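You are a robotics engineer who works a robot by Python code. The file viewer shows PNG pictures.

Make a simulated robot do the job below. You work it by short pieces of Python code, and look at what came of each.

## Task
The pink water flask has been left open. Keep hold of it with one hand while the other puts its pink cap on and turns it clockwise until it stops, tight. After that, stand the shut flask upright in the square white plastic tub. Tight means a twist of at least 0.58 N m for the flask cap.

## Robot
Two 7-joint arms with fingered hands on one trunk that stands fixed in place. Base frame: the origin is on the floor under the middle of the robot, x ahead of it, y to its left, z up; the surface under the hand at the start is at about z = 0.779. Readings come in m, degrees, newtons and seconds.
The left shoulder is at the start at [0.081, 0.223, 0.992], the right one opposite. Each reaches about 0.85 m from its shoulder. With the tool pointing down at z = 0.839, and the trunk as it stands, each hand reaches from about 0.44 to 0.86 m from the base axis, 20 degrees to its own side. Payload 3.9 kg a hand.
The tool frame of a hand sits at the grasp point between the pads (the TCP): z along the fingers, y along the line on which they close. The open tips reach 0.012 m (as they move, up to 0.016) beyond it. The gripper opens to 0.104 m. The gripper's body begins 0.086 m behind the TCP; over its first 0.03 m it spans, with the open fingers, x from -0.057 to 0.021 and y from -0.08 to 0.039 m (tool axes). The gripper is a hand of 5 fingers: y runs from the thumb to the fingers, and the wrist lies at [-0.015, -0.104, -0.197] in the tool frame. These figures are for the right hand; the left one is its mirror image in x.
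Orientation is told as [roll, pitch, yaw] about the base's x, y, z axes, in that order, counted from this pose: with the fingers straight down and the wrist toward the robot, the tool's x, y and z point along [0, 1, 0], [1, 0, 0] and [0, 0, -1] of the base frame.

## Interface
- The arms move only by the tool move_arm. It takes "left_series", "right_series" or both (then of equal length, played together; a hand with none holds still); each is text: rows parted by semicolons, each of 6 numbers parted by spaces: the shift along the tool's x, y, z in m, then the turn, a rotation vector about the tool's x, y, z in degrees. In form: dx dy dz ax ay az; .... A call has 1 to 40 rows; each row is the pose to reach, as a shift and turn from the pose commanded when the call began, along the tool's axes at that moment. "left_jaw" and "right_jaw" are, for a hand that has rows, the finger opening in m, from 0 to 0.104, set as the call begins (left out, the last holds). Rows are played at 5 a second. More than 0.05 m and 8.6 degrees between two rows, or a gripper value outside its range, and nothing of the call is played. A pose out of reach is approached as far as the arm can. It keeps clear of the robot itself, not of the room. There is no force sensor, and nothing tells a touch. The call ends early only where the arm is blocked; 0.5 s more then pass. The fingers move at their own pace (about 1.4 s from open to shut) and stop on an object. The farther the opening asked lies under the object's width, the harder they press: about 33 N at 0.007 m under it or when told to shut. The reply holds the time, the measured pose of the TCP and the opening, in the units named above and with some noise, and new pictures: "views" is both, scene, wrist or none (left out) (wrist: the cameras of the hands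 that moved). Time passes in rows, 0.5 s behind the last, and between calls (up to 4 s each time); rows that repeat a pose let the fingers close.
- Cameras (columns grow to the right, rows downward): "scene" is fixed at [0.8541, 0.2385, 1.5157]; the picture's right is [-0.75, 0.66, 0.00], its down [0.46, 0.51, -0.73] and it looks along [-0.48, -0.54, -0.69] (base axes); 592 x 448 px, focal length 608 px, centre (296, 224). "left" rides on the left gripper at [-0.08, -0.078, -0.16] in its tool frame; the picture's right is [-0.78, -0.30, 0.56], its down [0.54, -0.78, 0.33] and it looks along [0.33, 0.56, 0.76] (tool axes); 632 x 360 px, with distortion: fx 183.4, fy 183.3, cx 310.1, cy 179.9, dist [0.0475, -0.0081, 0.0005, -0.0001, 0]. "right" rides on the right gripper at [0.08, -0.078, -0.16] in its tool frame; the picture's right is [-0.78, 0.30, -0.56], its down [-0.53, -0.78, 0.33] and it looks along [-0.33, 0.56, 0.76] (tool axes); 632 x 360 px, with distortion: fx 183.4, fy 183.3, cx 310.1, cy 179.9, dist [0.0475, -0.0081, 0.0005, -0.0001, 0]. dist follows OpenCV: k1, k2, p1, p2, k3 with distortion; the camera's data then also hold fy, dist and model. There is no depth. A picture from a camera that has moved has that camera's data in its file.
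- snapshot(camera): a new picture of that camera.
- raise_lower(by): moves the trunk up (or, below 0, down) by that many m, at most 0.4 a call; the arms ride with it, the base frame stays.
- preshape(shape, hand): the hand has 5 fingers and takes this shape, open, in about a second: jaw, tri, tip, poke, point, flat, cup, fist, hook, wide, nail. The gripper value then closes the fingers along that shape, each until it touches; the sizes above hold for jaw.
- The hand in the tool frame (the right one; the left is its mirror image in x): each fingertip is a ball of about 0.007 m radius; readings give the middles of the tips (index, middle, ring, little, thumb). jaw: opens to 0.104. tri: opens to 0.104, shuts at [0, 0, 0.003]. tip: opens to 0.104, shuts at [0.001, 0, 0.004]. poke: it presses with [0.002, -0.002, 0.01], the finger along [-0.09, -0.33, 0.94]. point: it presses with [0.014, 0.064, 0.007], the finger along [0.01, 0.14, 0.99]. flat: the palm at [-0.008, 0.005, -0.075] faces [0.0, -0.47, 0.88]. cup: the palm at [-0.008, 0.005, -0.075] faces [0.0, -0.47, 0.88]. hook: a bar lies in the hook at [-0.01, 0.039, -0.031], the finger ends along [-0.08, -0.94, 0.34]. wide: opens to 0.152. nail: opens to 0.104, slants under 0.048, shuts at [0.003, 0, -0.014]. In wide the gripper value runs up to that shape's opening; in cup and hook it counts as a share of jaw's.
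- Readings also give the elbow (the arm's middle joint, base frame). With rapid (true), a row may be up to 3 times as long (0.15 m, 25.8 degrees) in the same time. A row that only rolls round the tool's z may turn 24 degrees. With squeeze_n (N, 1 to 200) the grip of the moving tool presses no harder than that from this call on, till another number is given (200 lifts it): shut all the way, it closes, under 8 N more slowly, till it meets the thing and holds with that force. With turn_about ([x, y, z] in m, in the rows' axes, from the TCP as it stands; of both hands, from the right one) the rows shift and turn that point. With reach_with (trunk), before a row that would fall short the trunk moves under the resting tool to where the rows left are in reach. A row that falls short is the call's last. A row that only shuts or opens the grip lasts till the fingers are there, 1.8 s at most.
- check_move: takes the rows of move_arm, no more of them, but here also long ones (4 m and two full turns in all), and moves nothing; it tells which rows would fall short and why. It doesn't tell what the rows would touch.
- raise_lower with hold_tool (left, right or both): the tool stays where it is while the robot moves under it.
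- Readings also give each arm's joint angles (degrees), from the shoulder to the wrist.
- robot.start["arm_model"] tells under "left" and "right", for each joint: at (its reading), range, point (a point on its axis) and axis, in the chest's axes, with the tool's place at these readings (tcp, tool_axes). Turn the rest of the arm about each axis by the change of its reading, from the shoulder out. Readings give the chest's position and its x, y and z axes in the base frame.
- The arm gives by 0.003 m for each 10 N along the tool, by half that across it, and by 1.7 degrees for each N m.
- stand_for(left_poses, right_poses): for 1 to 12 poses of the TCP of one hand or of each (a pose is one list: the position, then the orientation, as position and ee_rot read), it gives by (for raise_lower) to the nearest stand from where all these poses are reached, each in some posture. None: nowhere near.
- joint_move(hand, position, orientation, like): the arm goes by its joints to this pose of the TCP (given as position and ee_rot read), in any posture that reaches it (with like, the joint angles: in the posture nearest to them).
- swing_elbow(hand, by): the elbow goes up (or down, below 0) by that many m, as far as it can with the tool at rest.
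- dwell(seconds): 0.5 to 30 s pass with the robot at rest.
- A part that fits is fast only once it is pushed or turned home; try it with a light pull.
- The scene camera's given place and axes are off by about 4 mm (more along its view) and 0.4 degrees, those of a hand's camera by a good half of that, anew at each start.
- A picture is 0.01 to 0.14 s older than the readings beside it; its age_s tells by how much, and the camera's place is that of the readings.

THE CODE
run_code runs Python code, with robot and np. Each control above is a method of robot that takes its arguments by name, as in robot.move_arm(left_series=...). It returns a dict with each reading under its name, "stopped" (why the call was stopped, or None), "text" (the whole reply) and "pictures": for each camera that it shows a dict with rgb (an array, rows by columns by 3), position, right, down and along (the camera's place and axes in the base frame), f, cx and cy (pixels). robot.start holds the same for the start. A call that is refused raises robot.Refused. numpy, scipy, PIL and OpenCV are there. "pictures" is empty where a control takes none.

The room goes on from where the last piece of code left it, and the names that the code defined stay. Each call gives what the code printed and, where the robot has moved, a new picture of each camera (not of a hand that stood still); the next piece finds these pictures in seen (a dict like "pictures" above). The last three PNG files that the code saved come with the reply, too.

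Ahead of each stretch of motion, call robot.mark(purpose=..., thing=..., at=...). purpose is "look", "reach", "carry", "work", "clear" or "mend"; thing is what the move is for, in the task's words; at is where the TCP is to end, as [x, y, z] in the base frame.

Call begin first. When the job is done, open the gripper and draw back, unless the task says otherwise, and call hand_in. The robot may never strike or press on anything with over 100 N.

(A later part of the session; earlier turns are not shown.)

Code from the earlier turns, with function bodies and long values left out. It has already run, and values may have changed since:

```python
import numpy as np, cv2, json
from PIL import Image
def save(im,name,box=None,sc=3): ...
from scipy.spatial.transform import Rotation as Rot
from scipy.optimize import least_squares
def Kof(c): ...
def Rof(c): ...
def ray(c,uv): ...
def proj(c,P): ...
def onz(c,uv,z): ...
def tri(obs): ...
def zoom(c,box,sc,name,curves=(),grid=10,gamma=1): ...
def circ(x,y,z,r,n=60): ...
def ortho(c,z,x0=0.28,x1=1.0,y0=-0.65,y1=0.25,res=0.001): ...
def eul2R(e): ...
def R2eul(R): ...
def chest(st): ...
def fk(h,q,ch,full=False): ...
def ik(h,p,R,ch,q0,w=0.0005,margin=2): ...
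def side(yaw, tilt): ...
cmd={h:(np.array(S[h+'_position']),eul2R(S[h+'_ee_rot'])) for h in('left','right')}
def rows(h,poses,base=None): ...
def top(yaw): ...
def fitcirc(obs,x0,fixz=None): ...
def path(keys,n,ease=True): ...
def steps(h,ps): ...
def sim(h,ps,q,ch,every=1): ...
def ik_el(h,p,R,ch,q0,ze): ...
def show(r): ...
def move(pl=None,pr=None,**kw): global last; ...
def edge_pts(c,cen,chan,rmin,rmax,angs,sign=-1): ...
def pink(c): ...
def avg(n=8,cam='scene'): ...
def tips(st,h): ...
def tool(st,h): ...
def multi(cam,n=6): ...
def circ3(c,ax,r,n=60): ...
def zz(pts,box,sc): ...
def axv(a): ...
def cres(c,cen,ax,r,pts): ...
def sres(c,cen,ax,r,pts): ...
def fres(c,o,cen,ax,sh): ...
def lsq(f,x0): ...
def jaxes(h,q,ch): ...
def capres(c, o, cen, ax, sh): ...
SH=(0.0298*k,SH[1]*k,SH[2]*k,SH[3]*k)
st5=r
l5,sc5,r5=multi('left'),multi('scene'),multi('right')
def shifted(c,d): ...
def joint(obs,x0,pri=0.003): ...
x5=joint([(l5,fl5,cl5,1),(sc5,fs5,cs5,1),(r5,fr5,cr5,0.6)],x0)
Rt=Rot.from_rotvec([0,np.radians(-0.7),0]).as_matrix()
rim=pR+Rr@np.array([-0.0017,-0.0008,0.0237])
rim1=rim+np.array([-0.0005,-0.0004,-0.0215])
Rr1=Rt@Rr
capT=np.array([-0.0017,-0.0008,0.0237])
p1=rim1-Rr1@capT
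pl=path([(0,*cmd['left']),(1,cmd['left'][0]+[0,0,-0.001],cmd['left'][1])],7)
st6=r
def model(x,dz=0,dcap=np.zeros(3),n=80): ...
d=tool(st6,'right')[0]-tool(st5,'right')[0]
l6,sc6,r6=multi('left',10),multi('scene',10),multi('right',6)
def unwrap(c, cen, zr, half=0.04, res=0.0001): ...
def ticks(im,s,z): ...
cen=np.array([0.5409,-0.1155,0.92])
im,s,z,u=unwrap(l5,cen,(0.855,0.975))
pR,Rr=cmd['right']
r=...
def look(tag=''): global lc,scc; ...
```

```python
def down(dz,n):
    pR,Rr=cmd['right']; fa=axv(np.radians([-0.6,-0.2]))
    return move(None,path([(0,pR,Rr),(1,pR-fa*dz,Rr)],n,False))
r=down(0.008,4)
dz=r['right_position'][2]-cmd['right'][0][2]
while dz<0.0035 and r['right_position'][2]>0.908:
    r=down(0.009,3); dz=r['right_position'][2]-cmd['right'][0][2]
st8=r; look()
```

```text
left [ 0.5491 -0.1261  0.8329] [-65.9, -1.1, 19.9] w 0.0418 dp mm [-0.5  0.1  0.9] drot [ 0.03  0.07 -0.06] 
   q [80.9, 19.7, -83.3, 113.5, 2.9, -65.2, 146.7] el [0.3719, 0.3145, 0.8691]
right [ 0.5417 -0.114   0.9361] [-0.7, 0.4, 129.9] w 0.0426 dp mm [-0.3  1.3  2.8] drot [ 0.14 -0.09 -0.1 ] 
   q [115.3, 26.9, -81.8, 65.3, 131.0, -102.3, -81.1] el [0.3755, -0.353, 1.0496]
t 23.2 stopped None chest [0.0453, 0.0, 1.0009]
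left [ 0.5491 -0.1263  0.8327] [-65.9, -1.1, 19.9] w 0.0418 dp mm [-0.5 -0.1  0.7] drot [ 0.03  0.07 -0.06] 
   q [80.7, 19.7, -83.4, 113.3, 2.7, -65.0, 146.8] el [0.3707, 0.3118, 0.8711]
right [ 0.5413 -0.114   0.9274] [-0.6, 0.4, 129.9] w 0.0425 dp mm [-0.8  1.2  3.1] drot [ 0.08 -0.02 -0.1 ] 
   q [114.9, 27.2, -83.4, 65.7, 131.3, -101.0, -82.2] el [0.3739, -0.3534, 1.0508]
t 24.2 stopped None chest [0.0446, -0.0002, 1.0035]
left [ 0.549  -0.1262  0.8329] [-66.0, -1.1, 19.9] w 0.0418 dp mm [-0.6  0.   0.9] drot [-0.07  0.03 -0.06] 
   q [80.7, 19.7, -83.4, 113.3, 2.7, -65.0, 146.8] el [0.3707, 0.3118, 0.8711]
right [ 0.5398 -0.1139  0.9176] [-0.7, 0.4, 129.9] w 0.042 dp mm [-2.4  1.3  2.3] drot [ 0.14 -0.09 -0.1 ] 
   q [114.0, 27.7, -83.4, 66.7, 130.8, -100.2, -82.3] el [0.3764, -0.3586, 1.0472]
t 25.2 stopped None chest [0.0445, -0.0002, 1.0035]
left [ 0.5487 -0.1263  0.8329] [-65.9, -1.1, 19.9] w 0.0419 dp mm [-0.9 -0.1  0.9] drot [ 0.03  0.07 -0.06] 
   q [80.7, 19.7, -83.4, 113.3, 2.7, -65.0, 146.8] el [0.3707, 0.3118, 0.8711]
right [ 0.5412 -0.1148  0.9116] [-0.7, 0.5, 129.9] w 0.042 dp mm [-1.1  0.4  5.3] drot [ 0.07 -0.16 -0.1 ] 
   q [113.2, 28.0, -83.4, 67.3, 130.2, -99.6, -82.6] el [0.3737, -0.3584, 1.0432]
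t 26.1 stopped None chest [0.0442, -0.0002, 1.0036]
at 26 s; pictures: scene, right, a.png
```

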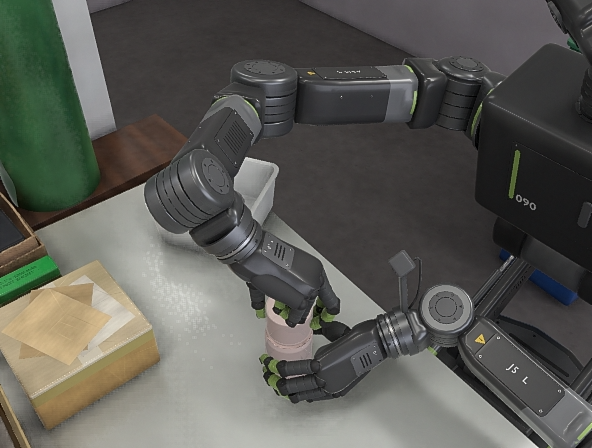

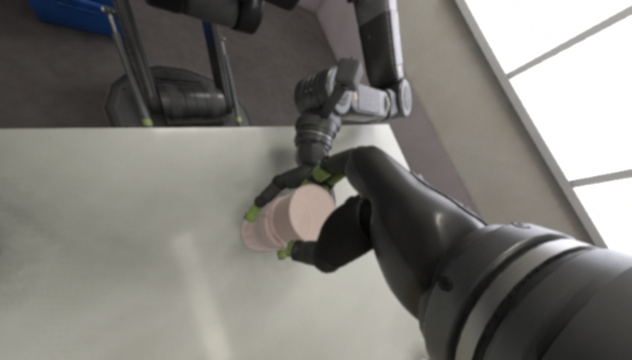

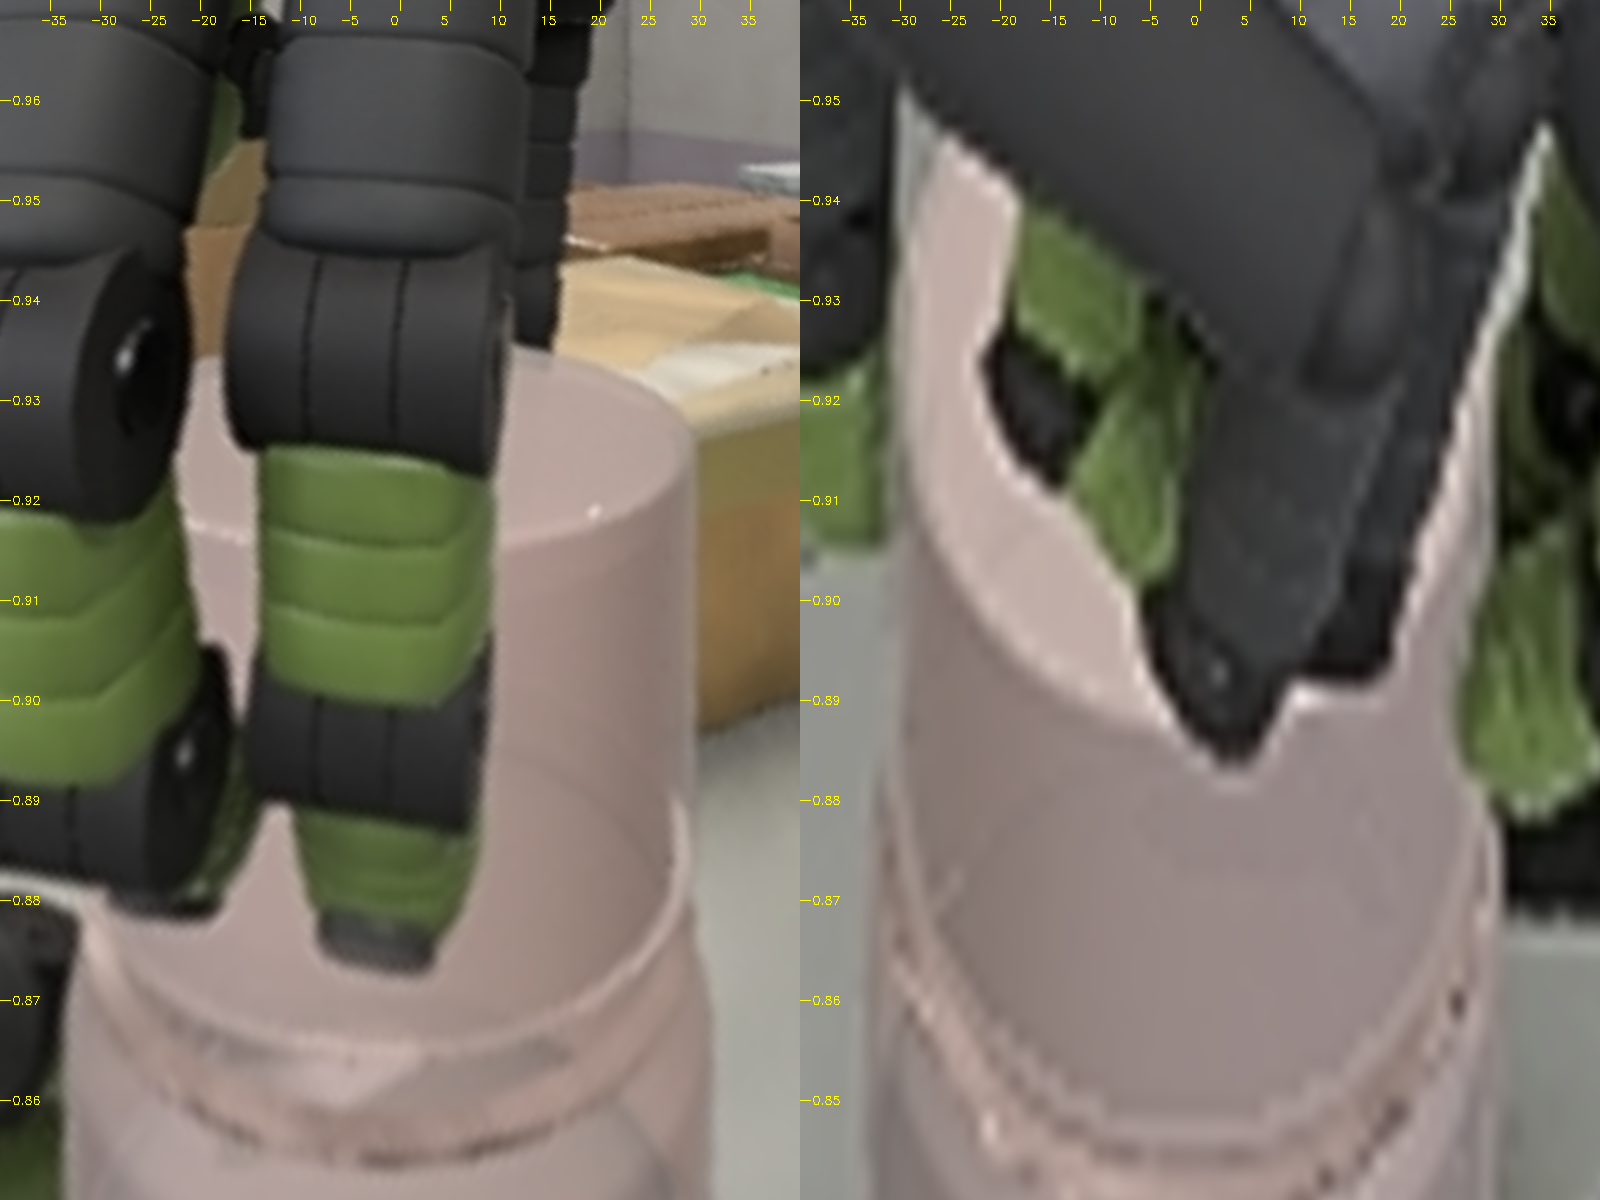

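```python
def turn_path(deg,n,dz=0,base=None,pivot=None,ease=True):
    p,R=base or cmd['right']; pv=capT if pivot is None else pivot; c=p+R@pv; out=[]
    for i in range(1,n+1):
        t=i/n
        if ease: t=0.75*t+0.25*(3*t*t-2*t**3)
        Q=R@Rot.from_rotvec([0,0,np.radians(deg*t)]).as_matrix()   # +z of the tool points down: clockwise from above
        out.append((c+R[:,2]*dz*t-Q@pv,Q))
    return out
def rows_turn(h,ps):
    # unwrap rotation vectors beyond 180 deg
    p0,Rb=cmd[h]; out=[]; prev=np.zeros(3)
    for p,R in ps:
        d=Rb.T@(np.array(p)-p0); a=np.degrees(Rot.from_matrix(Rb.T@R).as_rotvec()); n=np.linalg.norm(a)
        if n>1e-6:
            b=a*(1-360/n)
            if np.linalg.norm(b-prev)<np.linalg.norm(a-prev): a=b
        prev=a; out.append(' '.join('%.5f'%x for x in d)+' '+' '.join('%.3f'%x for x in a))
    return '; '.join(out)
rows=rows_turn
ps=turn_path(250,34,0.002); print(R2eul(ps[5][1]),steps('right',ps))
print(robot.check_move(right_series=rows('right',ps))['text'])
q=sim('right',ps,st8['right_joint angles'],chest(st8),3)
print('left cam',lc['position'])
for p,R in ps[::3]:
    cam=p+R@np.array([0.08,-0.078,-0.16]); print(round(R2eul(R)[2]),cam.round(3),np.linalg.norm(cam-lc['position']).round(3))
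```

```text
[-6.99669948e-01  2.14938679e-02  9.17594861e+01] [0.    8.269]
every row is in reach
right fingertips at the last pose, as now bent (base frame): [[0.537, -0.147, 0.902], [0.521, -0.139, 0.902], [0.523, -0.099, 0.972], [0.514, -0.092, 0.976], [0.561, -0.085, 0.904]]
0 [ 0.542 -0.115  0.906] [113.  30. -84.  69. 130. -96. -79.] 0.0 0.0 elbow [ 0.372 -0.367  1.039]
3 [ 0.542 -0.114  0.906] [114.  36. -85.  79. 127. -83. -61.] 0.0 0.0 elbow [ 0.353 -0.399  1.041]
6 [ 0.542 -0.114  0.906] [116.  42. -88.  89. 121. -70. -39.] 0.0 0.0 elbow [ 0.331 -0.427  1.048]
9 [ 0.543 -0.113  0.906] [121.  46. -93. 100. 108. -60.  -9.] 0.0 0.0 elbow [ 0.313 -0.444  1.063]
12 [ 0.544 -0.113  0.906] [127.  46. -99. 108.  90. -58.  28.] 0.0 0.0 elbow [ 0.305 -0.444  1.084]
15 [ 0.545 -0.113  0.905] [ 130.   42. -102.  112.   77.  -68.   62.] 0.0 0.0 elbow [ 0.314 -0.425  1.104]
18 [ 0.545 -0.113  0.905] [ 133.   34. -104.  111.   75.  -82.   89.] 0.0 0.0 elbow [ 0.331 -0.39   1.124]
21 [ 0.546 -0.114  0.905] [ 133.   26. -106.  105.   79.  -95.  111.] 0.0 0.0 elbow [ 0.349 -0.348  1.137]
24 [ 0.546 -0.115  0.905] [ 132.   19. -107.   96.   87. -105.  129.] 0.0 0.0 elbow [ 0.363 -0.31   1.139]
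27 [ 0.546 -0.115  0.905] [ 131.   14. -108.   85.   95. -113.  145.] 0.0 0.0 elbow [ 0.373 -0.281  1.133]
30 [ 0.546 -0.116  0.904] [ 132.    9. -114.   75.  108. -115.  158.] 0.0 0.0 elbow [ 0.374 -0.254  1.14 ]
33 [ 0.545 -0.116  0.904] [ 134.    5. -122.   66.  121. -115.  168.] 0.0 0.0 elbow [ 0.372 -0.232  1.146]
left cam [ 0.4347 -0.0473  0.9698]
124 [ 0.518 -0.225  1.066] 0.218
106 [ 0.484 -0.211  1.065] 0.196
85 [ 0.453 -0.184  1.065] 0.167
62 [ 0.434 -0.144  1.064] 0.135
38 [ 0.431 -0.098  1.064] 0.107
13 [ 0.448 -0.053  1.064] 0.096
-12 [ 0.483 -0.019  1.064] 0.11
-36 [ 0.528 -0.003  1.065] 0.14
-60 [ 0.573 -0.007  1.065] 0.173
-82 [ 0.612 -0.027  1.065] 0.202
-102 [ 0.638 -0.056  1.066] 0.225
-120 [ 0.652 -0.089  1.066] 0.241
at 26 s; pictures: scene
```

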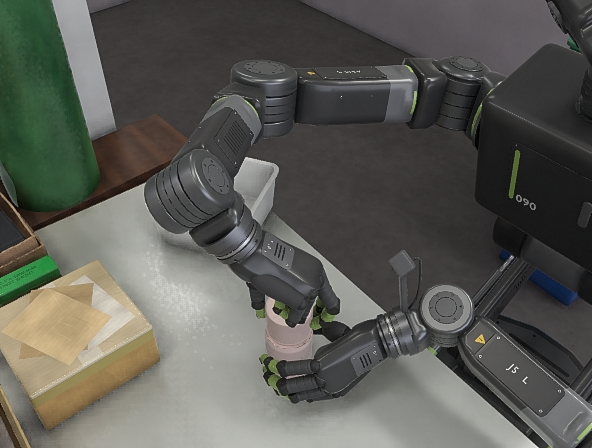

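```python
robot.mark(purpose='work',thing='pink cap',at=[0.545,-0.115,0.908])
r=move(None,turn_path(210,29,0.0018)); st9=r; print(r['left_fingertips'],r['right_fingertips'])
look()
```

```text
left [ 0.5496 -0.1258  0.8335] [-66.0, -1.1, 19.7] w 0.0417 dp mm [-0.   0.4  1.5] drot [-0.07  0.03 -0.26] 
   q [81.1, 19.8, -83.1, 113.6, 3.3, -65.0, 146.5] el [0.3731, 0.3149, 0.8697]
right [ 0.545  -0.1138  0.9087] [0.6, -0.2, -79.8] w 0.0422 dp mm [-0.9  1.4  4.2] drot [-0.09  0.07  0.2 ] 
   q [137.6, 11.7, -114.8, 86.2, 101.3, -107.2, 142.5] el [0.3557, -0.2724, 1.1625]
t 32.2 stopped None chest [0.0458, -0.0015, 0.9999]
[[-0.0062, 0.0278, 0.0052], [0.0113, 0.0317, 0.0032], [0.0265, 0.0332, -0.0015], [0.0419, 0.0356, -0.0128], [-0.0005, -0.0336, 0.0029]] [[0.0095, 0.0307, 0.0042], [-0.0081, 0.0317, 0.0034], [-0.026, -0.0035, -0.0655], [-0.0367, -0.0057, -0.0696], [0.0002, -0.0341, 0.0033]]
at 32 s; pictures: scene, right, a.png
```

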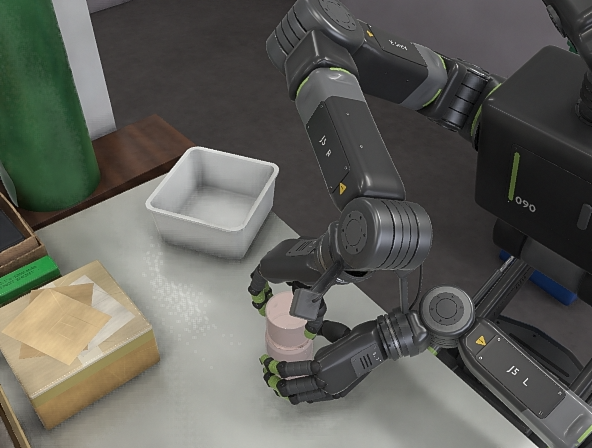

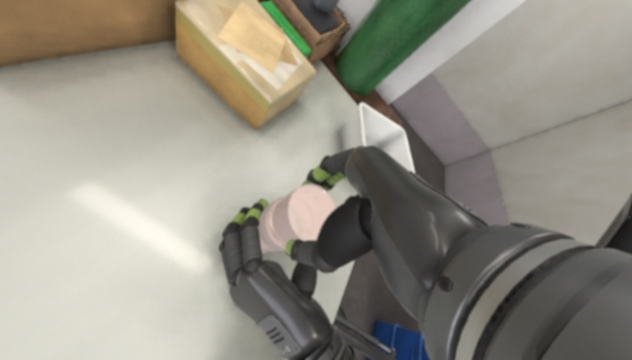

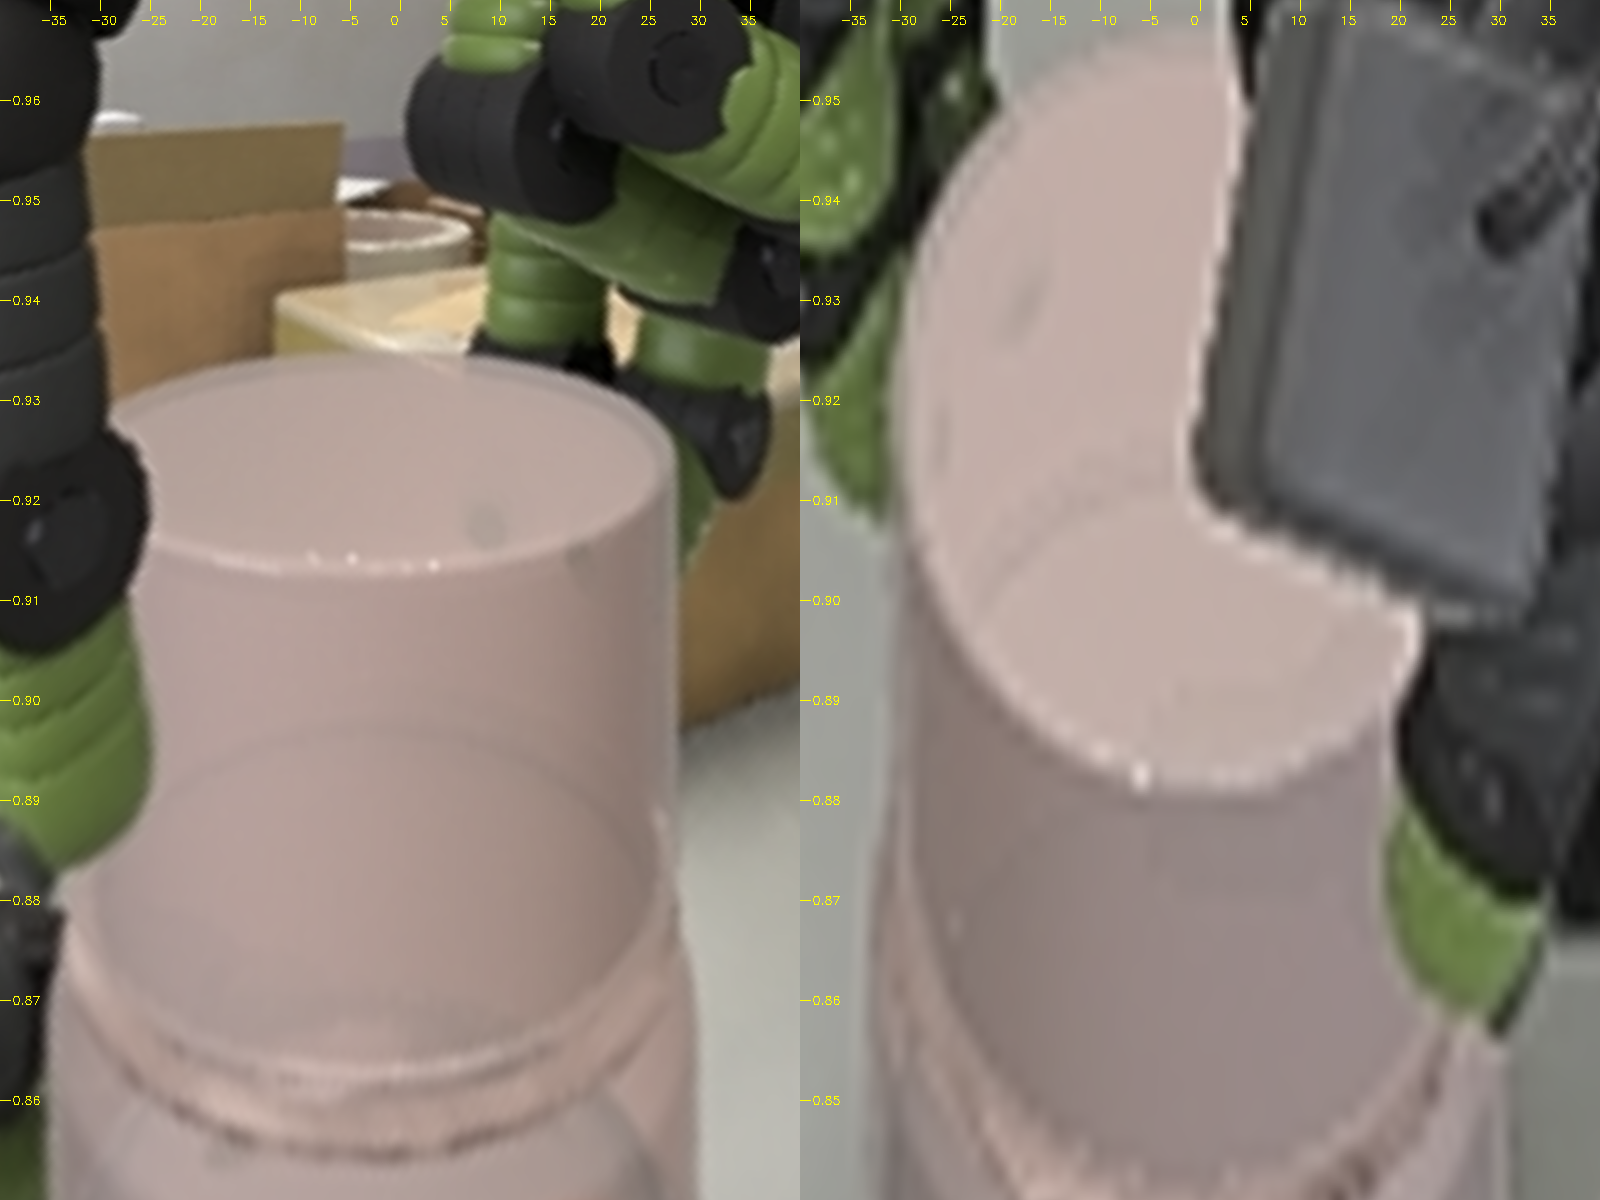

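```python
pR,Rr=cmd['right']
b=(pR+[0,0,0.0012],Rr)
ps=[b,b]+turn_path(-180,14,0,base=b)
print(steps('right',ps))
robot.mark(purpose='work',thing='pink cap',at=[0.542,-0.115,0.907])
try:
    r=move(None,ps,right_jaw=0.08)
except robot.Refused as e:
    print(e); r=move(None,[b,b]+turn_path(-180,24,0,base=b),right_jaw=0.08)
print(r['left_fingertips'],r['right_fingertips']); st10=r
look(); r10=multi('right',4)
zoom(r10,(245,145,365,295),7,'c.png')
```

```text
[1.0000e-03 1.4431e+01]
left [ 0.5488 -0.1256  0.8337] [-65.9, -1.1, 20.0] w 0.0416 dp mm [-0.8  0.6  1.7] drot [0.03 0.07 0.04] 
   q [81.4, 19.8, -83.7, 113.5, 3.1, -65.2, 147.1] el [0.373, 0.3138, 0.8723]
right [ 0.5426 -0.1134  0.9085] [-0.9, -0.3, 100.4] w 0.0787 dp mm [0.3 0.8 2.8] drot [ 0.45 -0.13  0.4 ] 
   q [117.3, 38.1, -89.4, 82.2, 129.0, -77.7, -56.4] el [0.3428, -0.4083, 1.0525]
t 35.9 stopped None chest [0.0451, -0.0009, 1.0012]
[[-0.0062, 0.0278, 0.0052], [0.0102, 0.0303, 0.0042], [0.0266, 0.0332, -0.0001], [0.0419, 0.0356, -0.0128], [-0.0005, -0.0336, 0.0029]] [[0.0089, 0.0472, 0.0039], [-0.0096, 0.047, 0.0045], [-0.0248, -0.0079, -0.056], [-0.0359, -0.0083, -0.0623], [0.0002, -0.048, 0.0033]]
at 36 s; pictures: scene, right, a.png, c.png
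```

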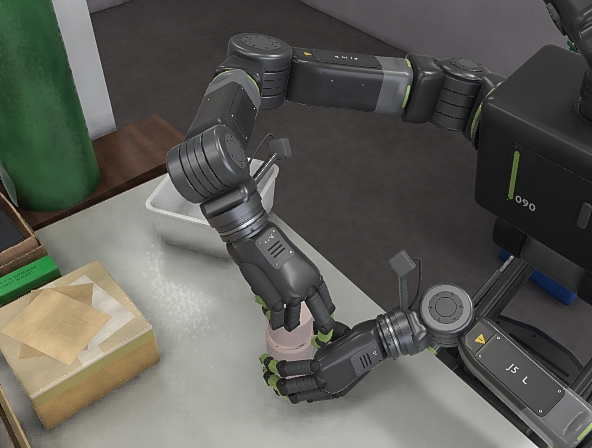

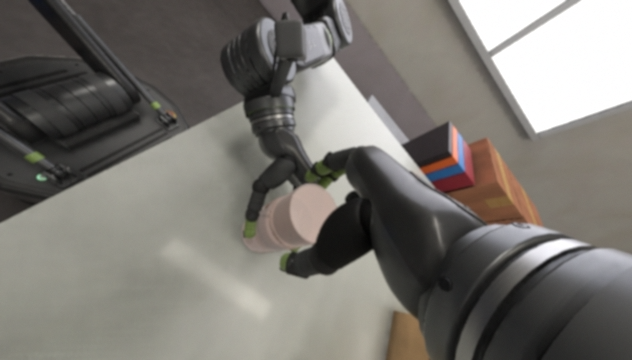

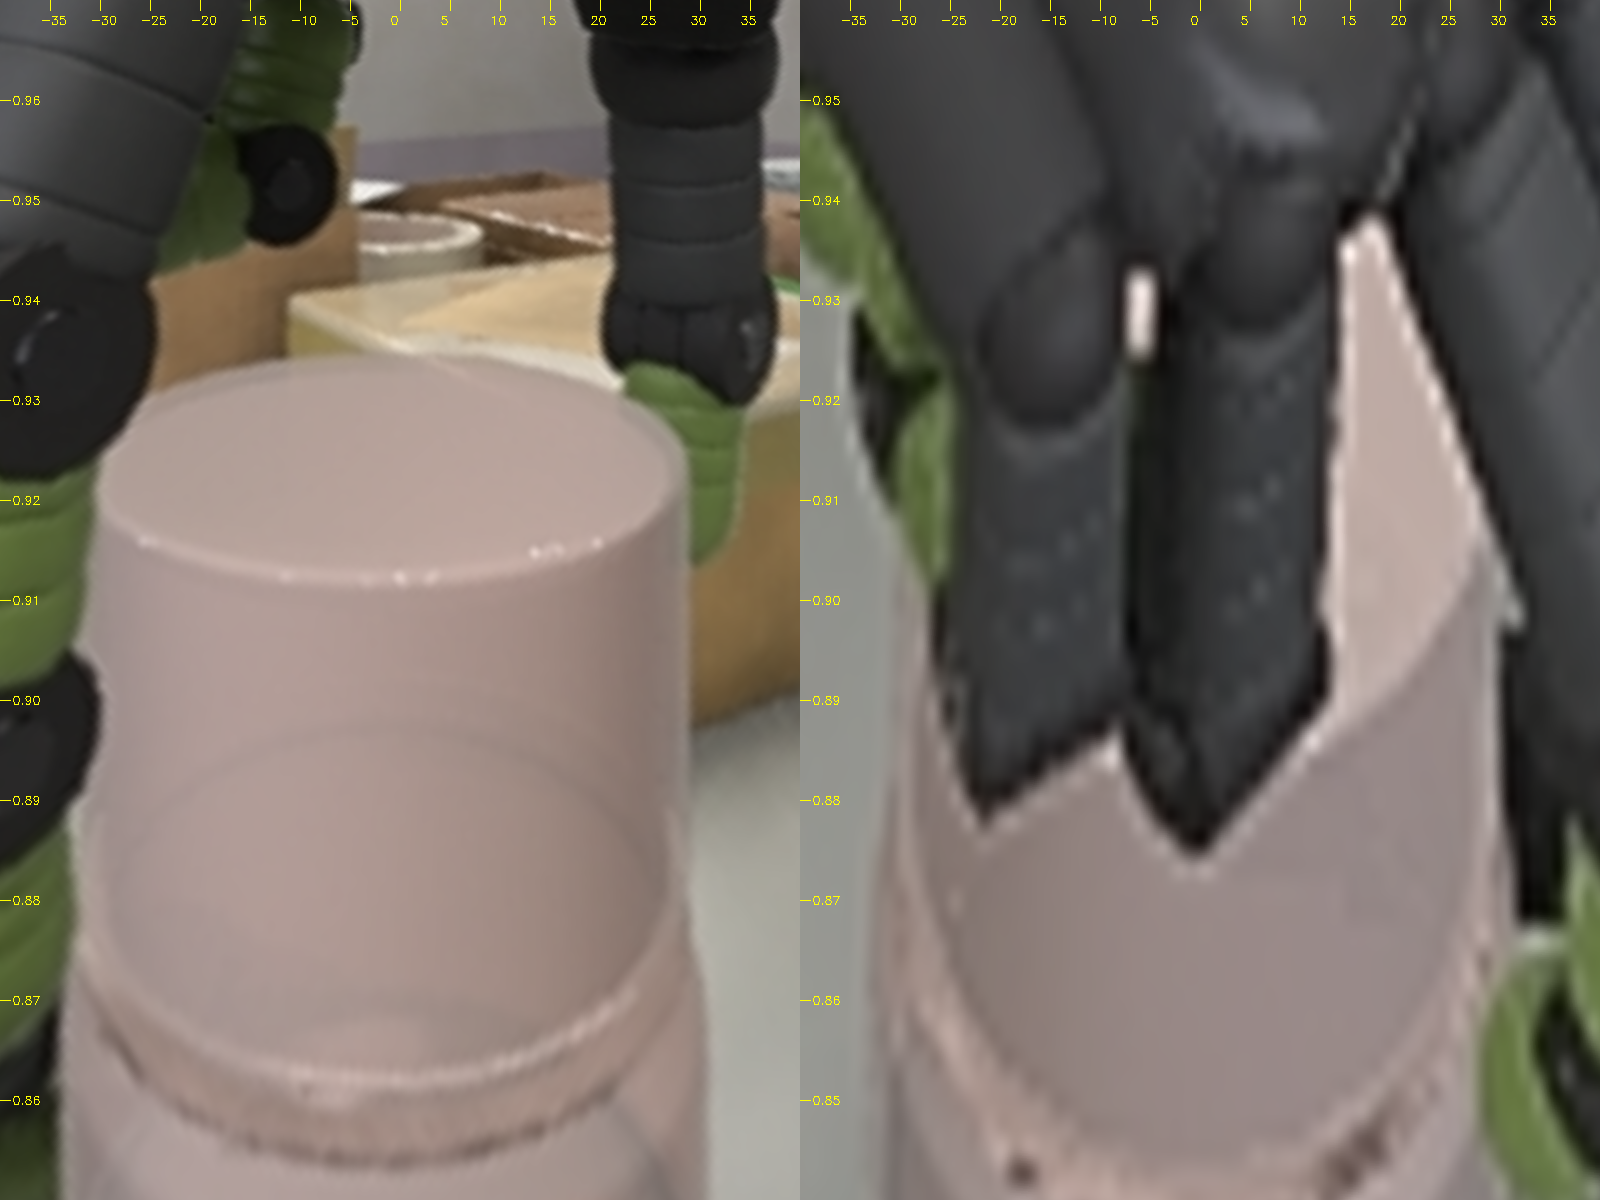

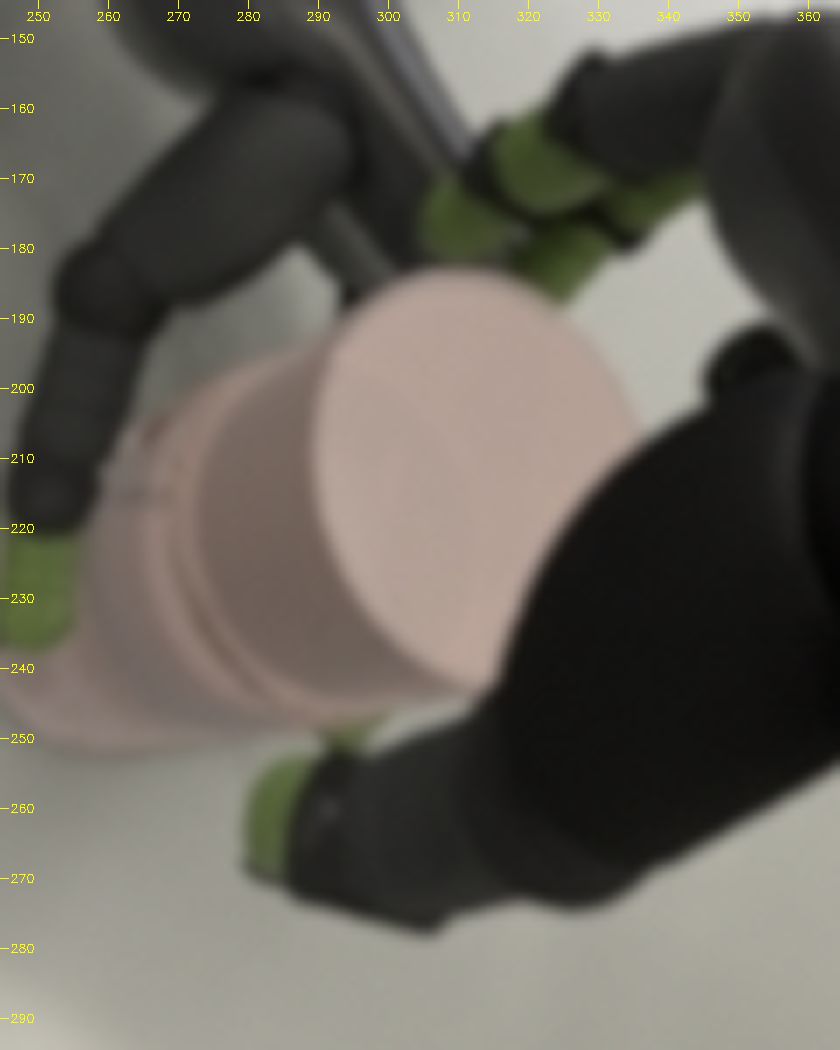

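```python
lref=lc
def lyaw(c,ref=None):
    ref=ref or lref
    g0=cv2.cvtColor(ref['rgb'],cv2.COLOR_RGB2GRAY); g1=cv2.cvtColor(c['rgb'],cv2.COLOR_RGB2GRAY)
    m=np.zeros_like(g0); m[5:135,5:315]=255; m[200:355,420:625]=255; m[255:355,345:625]=255
    p0=cv2.goodFeaturesToTrack(g0,150,0.01,6,mask=m)
    p1,ok,_=cv2.calcOpticalFlowPyrLK(g0,g1,p0,None,winSize=(15,15),maxLevel=2)
    pb,ok2,_=cv2.calcOpticalFlowPyrLK(g1,g0,p1,None,winSize=(15,15),maxLevel=2)
    k=(ok[:,0]==1)&(np.linalg.norm(pb-p0,axis=2)[:,0]<0.3); p0=p0[k,0];p1=p1[k,0]
    P=[]
    for u in p0:
        v=ray(ref,u); d=(0.815-ref['position'][2])/v[2] if v[2]<-0.1 else 1.5
        P.append(ref['position']+v*min(d,1.5))
    P=np.array(P); piv=np.array([0.549,-0.126,0.833])
    def f(v):
        Q=Rot.from_rotvec(np.radians(v[:3])).as_matrix(); cc=dict(ref)
        cc['position']=piv+Q@(ref['position']-piv)+v[3:]*1e-3
        for a in('right','down','along'): cc[a]=Q@ref[a]
        return np.r_[(proj(cc,P)-p1).ravel(),v[3:]*0.3]
    s=least_squares(f,np.zeros(6),loss='cauchy',f_scale=0.3)
    print('left give by picture: rot',s.x[:3].round(2),'shift',s.x[3:].round(1),'n',len(P),'med',np.median(abs(s.fun)).round(2))
    return s.x[2]
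pR,Rr=cmd['right']
robot.mark(purpose='work',thing='pink cap',at=[0.544,-0.115,0.906])
r=move(None,[(pR,Rr)]*3+turn_path(60,9,0.002),right_jaw=0.0); print(r['left_fingertips'],r['right_fingertips'])
look(); lyaw(lc)
```

```text
left [ 0.5488 -0.1264  0.8338] [-65.8, -0.8, 18.8] w 0.0414 dp mm [-0.8 -0.2  1.8] drot [ 0.02  0.38 -1.16] 
   q [81.6, 20.2, -83.7, 113.1, 4.0, -63.2, 146.7] el [0.3728, 0.3203, 0.8714]
right [ 0.5426 -0.111   0.9073] [-0.4, -0.8, 41.2] w 0.0406 dp mm [-1.1  1.9  3.6] drot [ 0.21 -0.17  1.2 ] 
   q [132.3, 45.3, -105.3, 107.7, 95.6, -53.7, 23.1] el [0.2986, -0.4425, 1.102]
t 39.9 stopped None chest [0.0435, -0.0007, 1.0032]
[[-0.0075, 0.029, 0.0042], [0.0102, 0.0303, 0.0042], [0.0264, 0.0338, -0.0004], [0.0419, 0.0356, -0.0128], [0.0015, -0.0318, 0.002]] [[0.0098, 0.0287, 0.0035], [-0.0077, 0.0323, 0.0043], [-0.0243, -0.0042, -0.0661], [-0.037, -0.0057, -0.07], [-0.0059, -0.0353, 0.0032]]
left give by picture: rot [-0.22  0.21 -1.14] shift [ 0.1 -0.7 -0.2] n 40 med 0.19
at 40 s; pictures: scene, right, a.png
```

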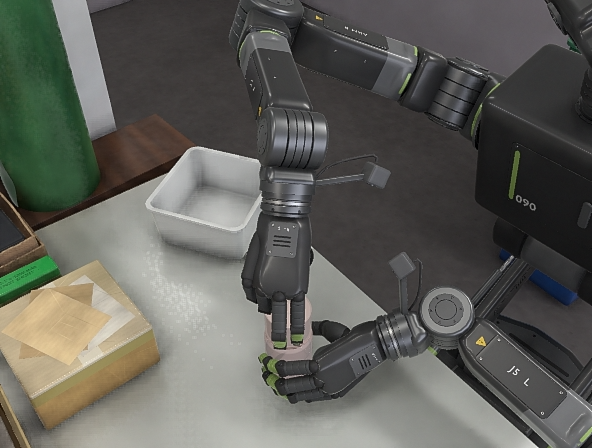

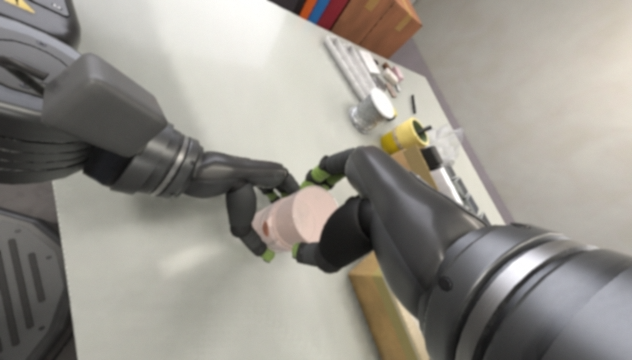

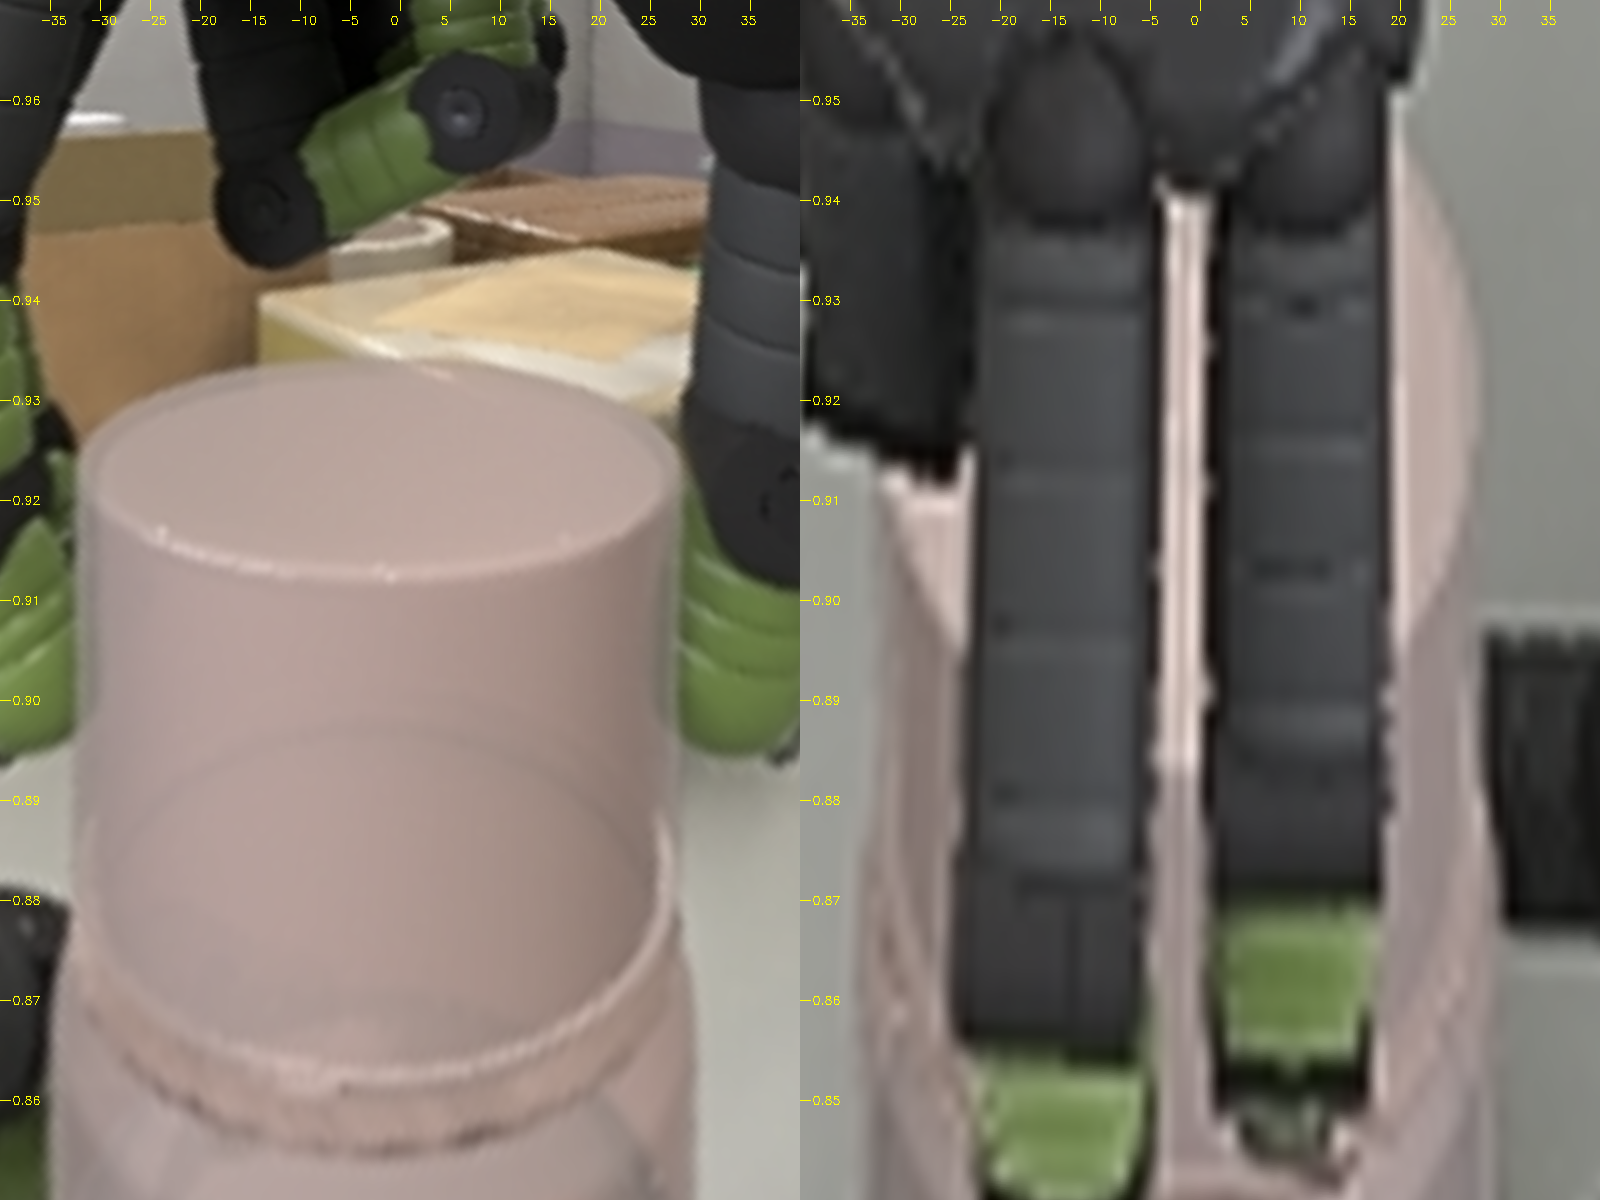

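```python
def logo(c):
    x=c['rgb'][205:245,285:345].astype('f'); m=((x[...,0]-x[...,2])>55)&(x[...,0]>x[...,1]+28); v,u=np.nonzero(m); return (u.mean()+285).round(1),(v.mean()+205).round(1),m.sum()
l11=lc; print(logo(l6),logo(lref),logo(l11))
r=move(None,turn_path(15,4,0.0)); print(r['left_fingertips'],r['right_fingertips'])
look(); lyaw(lc); print(logo(lc)); l12=lc
Image.fromarray(np.hstack([zoom(c,(270,110,420,270),4,None) for c in(lref,l11,l12)])).save('b.png')
```

```text
(np.float64(321.5), np.float64(224.7), np.int64(39)) (np.float64(321.9), np.float64(224.5), np.int64(31)) (np.float64(319.9), np.float64(223.5), np.int64(65))
left [ 0.5482 -0.1291  0.8334] [-65.9, -1.2, 18.3] w 0.04 dp mm [-1.4 -2.9  1.4] drot [ 0.06 -0.03 -1.66] 
   q [82.0, 20.0, -83.7, 113.3, 4.0, -63.3, 146.3] el [0.3725, 0.3145, 0.8727]
right [ 0.5424 -0.1096  0.9073] [-0.1, -1.2, 26.5] w 0.0417 dp mm [-1.8  3.2  3.6] drot [ 0.42 -0.42  1.5 ] 
   q [137.5, 42.9, -109.6, 111.5, 86.5, -56.2, 46.3] el [0.2972, -0.4309, 1.1229]
t 41.2 stopped None chest [0.0467, -0.0006, 0.9989]
[[-0.0063, 0.0238, 0.0028], [0.0106, 0.0271, 0.003], [0.0272, 0.0335, -0.0009], [0.0419, 0.0356, -0.0128], [0.0015, -0.0267, 0.0014]] [[0.0086, 0.0307, 0.004], [-0.0081, 0.0322, 0.0036], [-0.0243, -0.0042, -0.0661], [-0.037, -0.0057, -0.07], [0.0013, -0.0349, 0.0031]]
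left give by picture: rot [ 0.04 -0.11 -1.55] shift [-0.9 -3.8 -0.1] n 43 med 0.16
code32:3: RuntimeWarning: Mean of empty slice.
  x=c['rgb'][205:245,285:345].astype('f'); m=((x[...,0]-x[...,2])>55)&(x[...,0]>x[...,1]+28); v,u=np.nonzero(m); return (u.mean()+285).round(1),(v.mean()+205).round(1),m.sum()
numpy/_core/_methods.py:144: RuntimeWarning: invalid value encountered in scalar divide
  ret = ret.dtype.type(ret / rcount)
(np.float64(nan), np.float64(nan), np.int64(0))
at 41 s; pictures: scene, right, a.png, b.png
```

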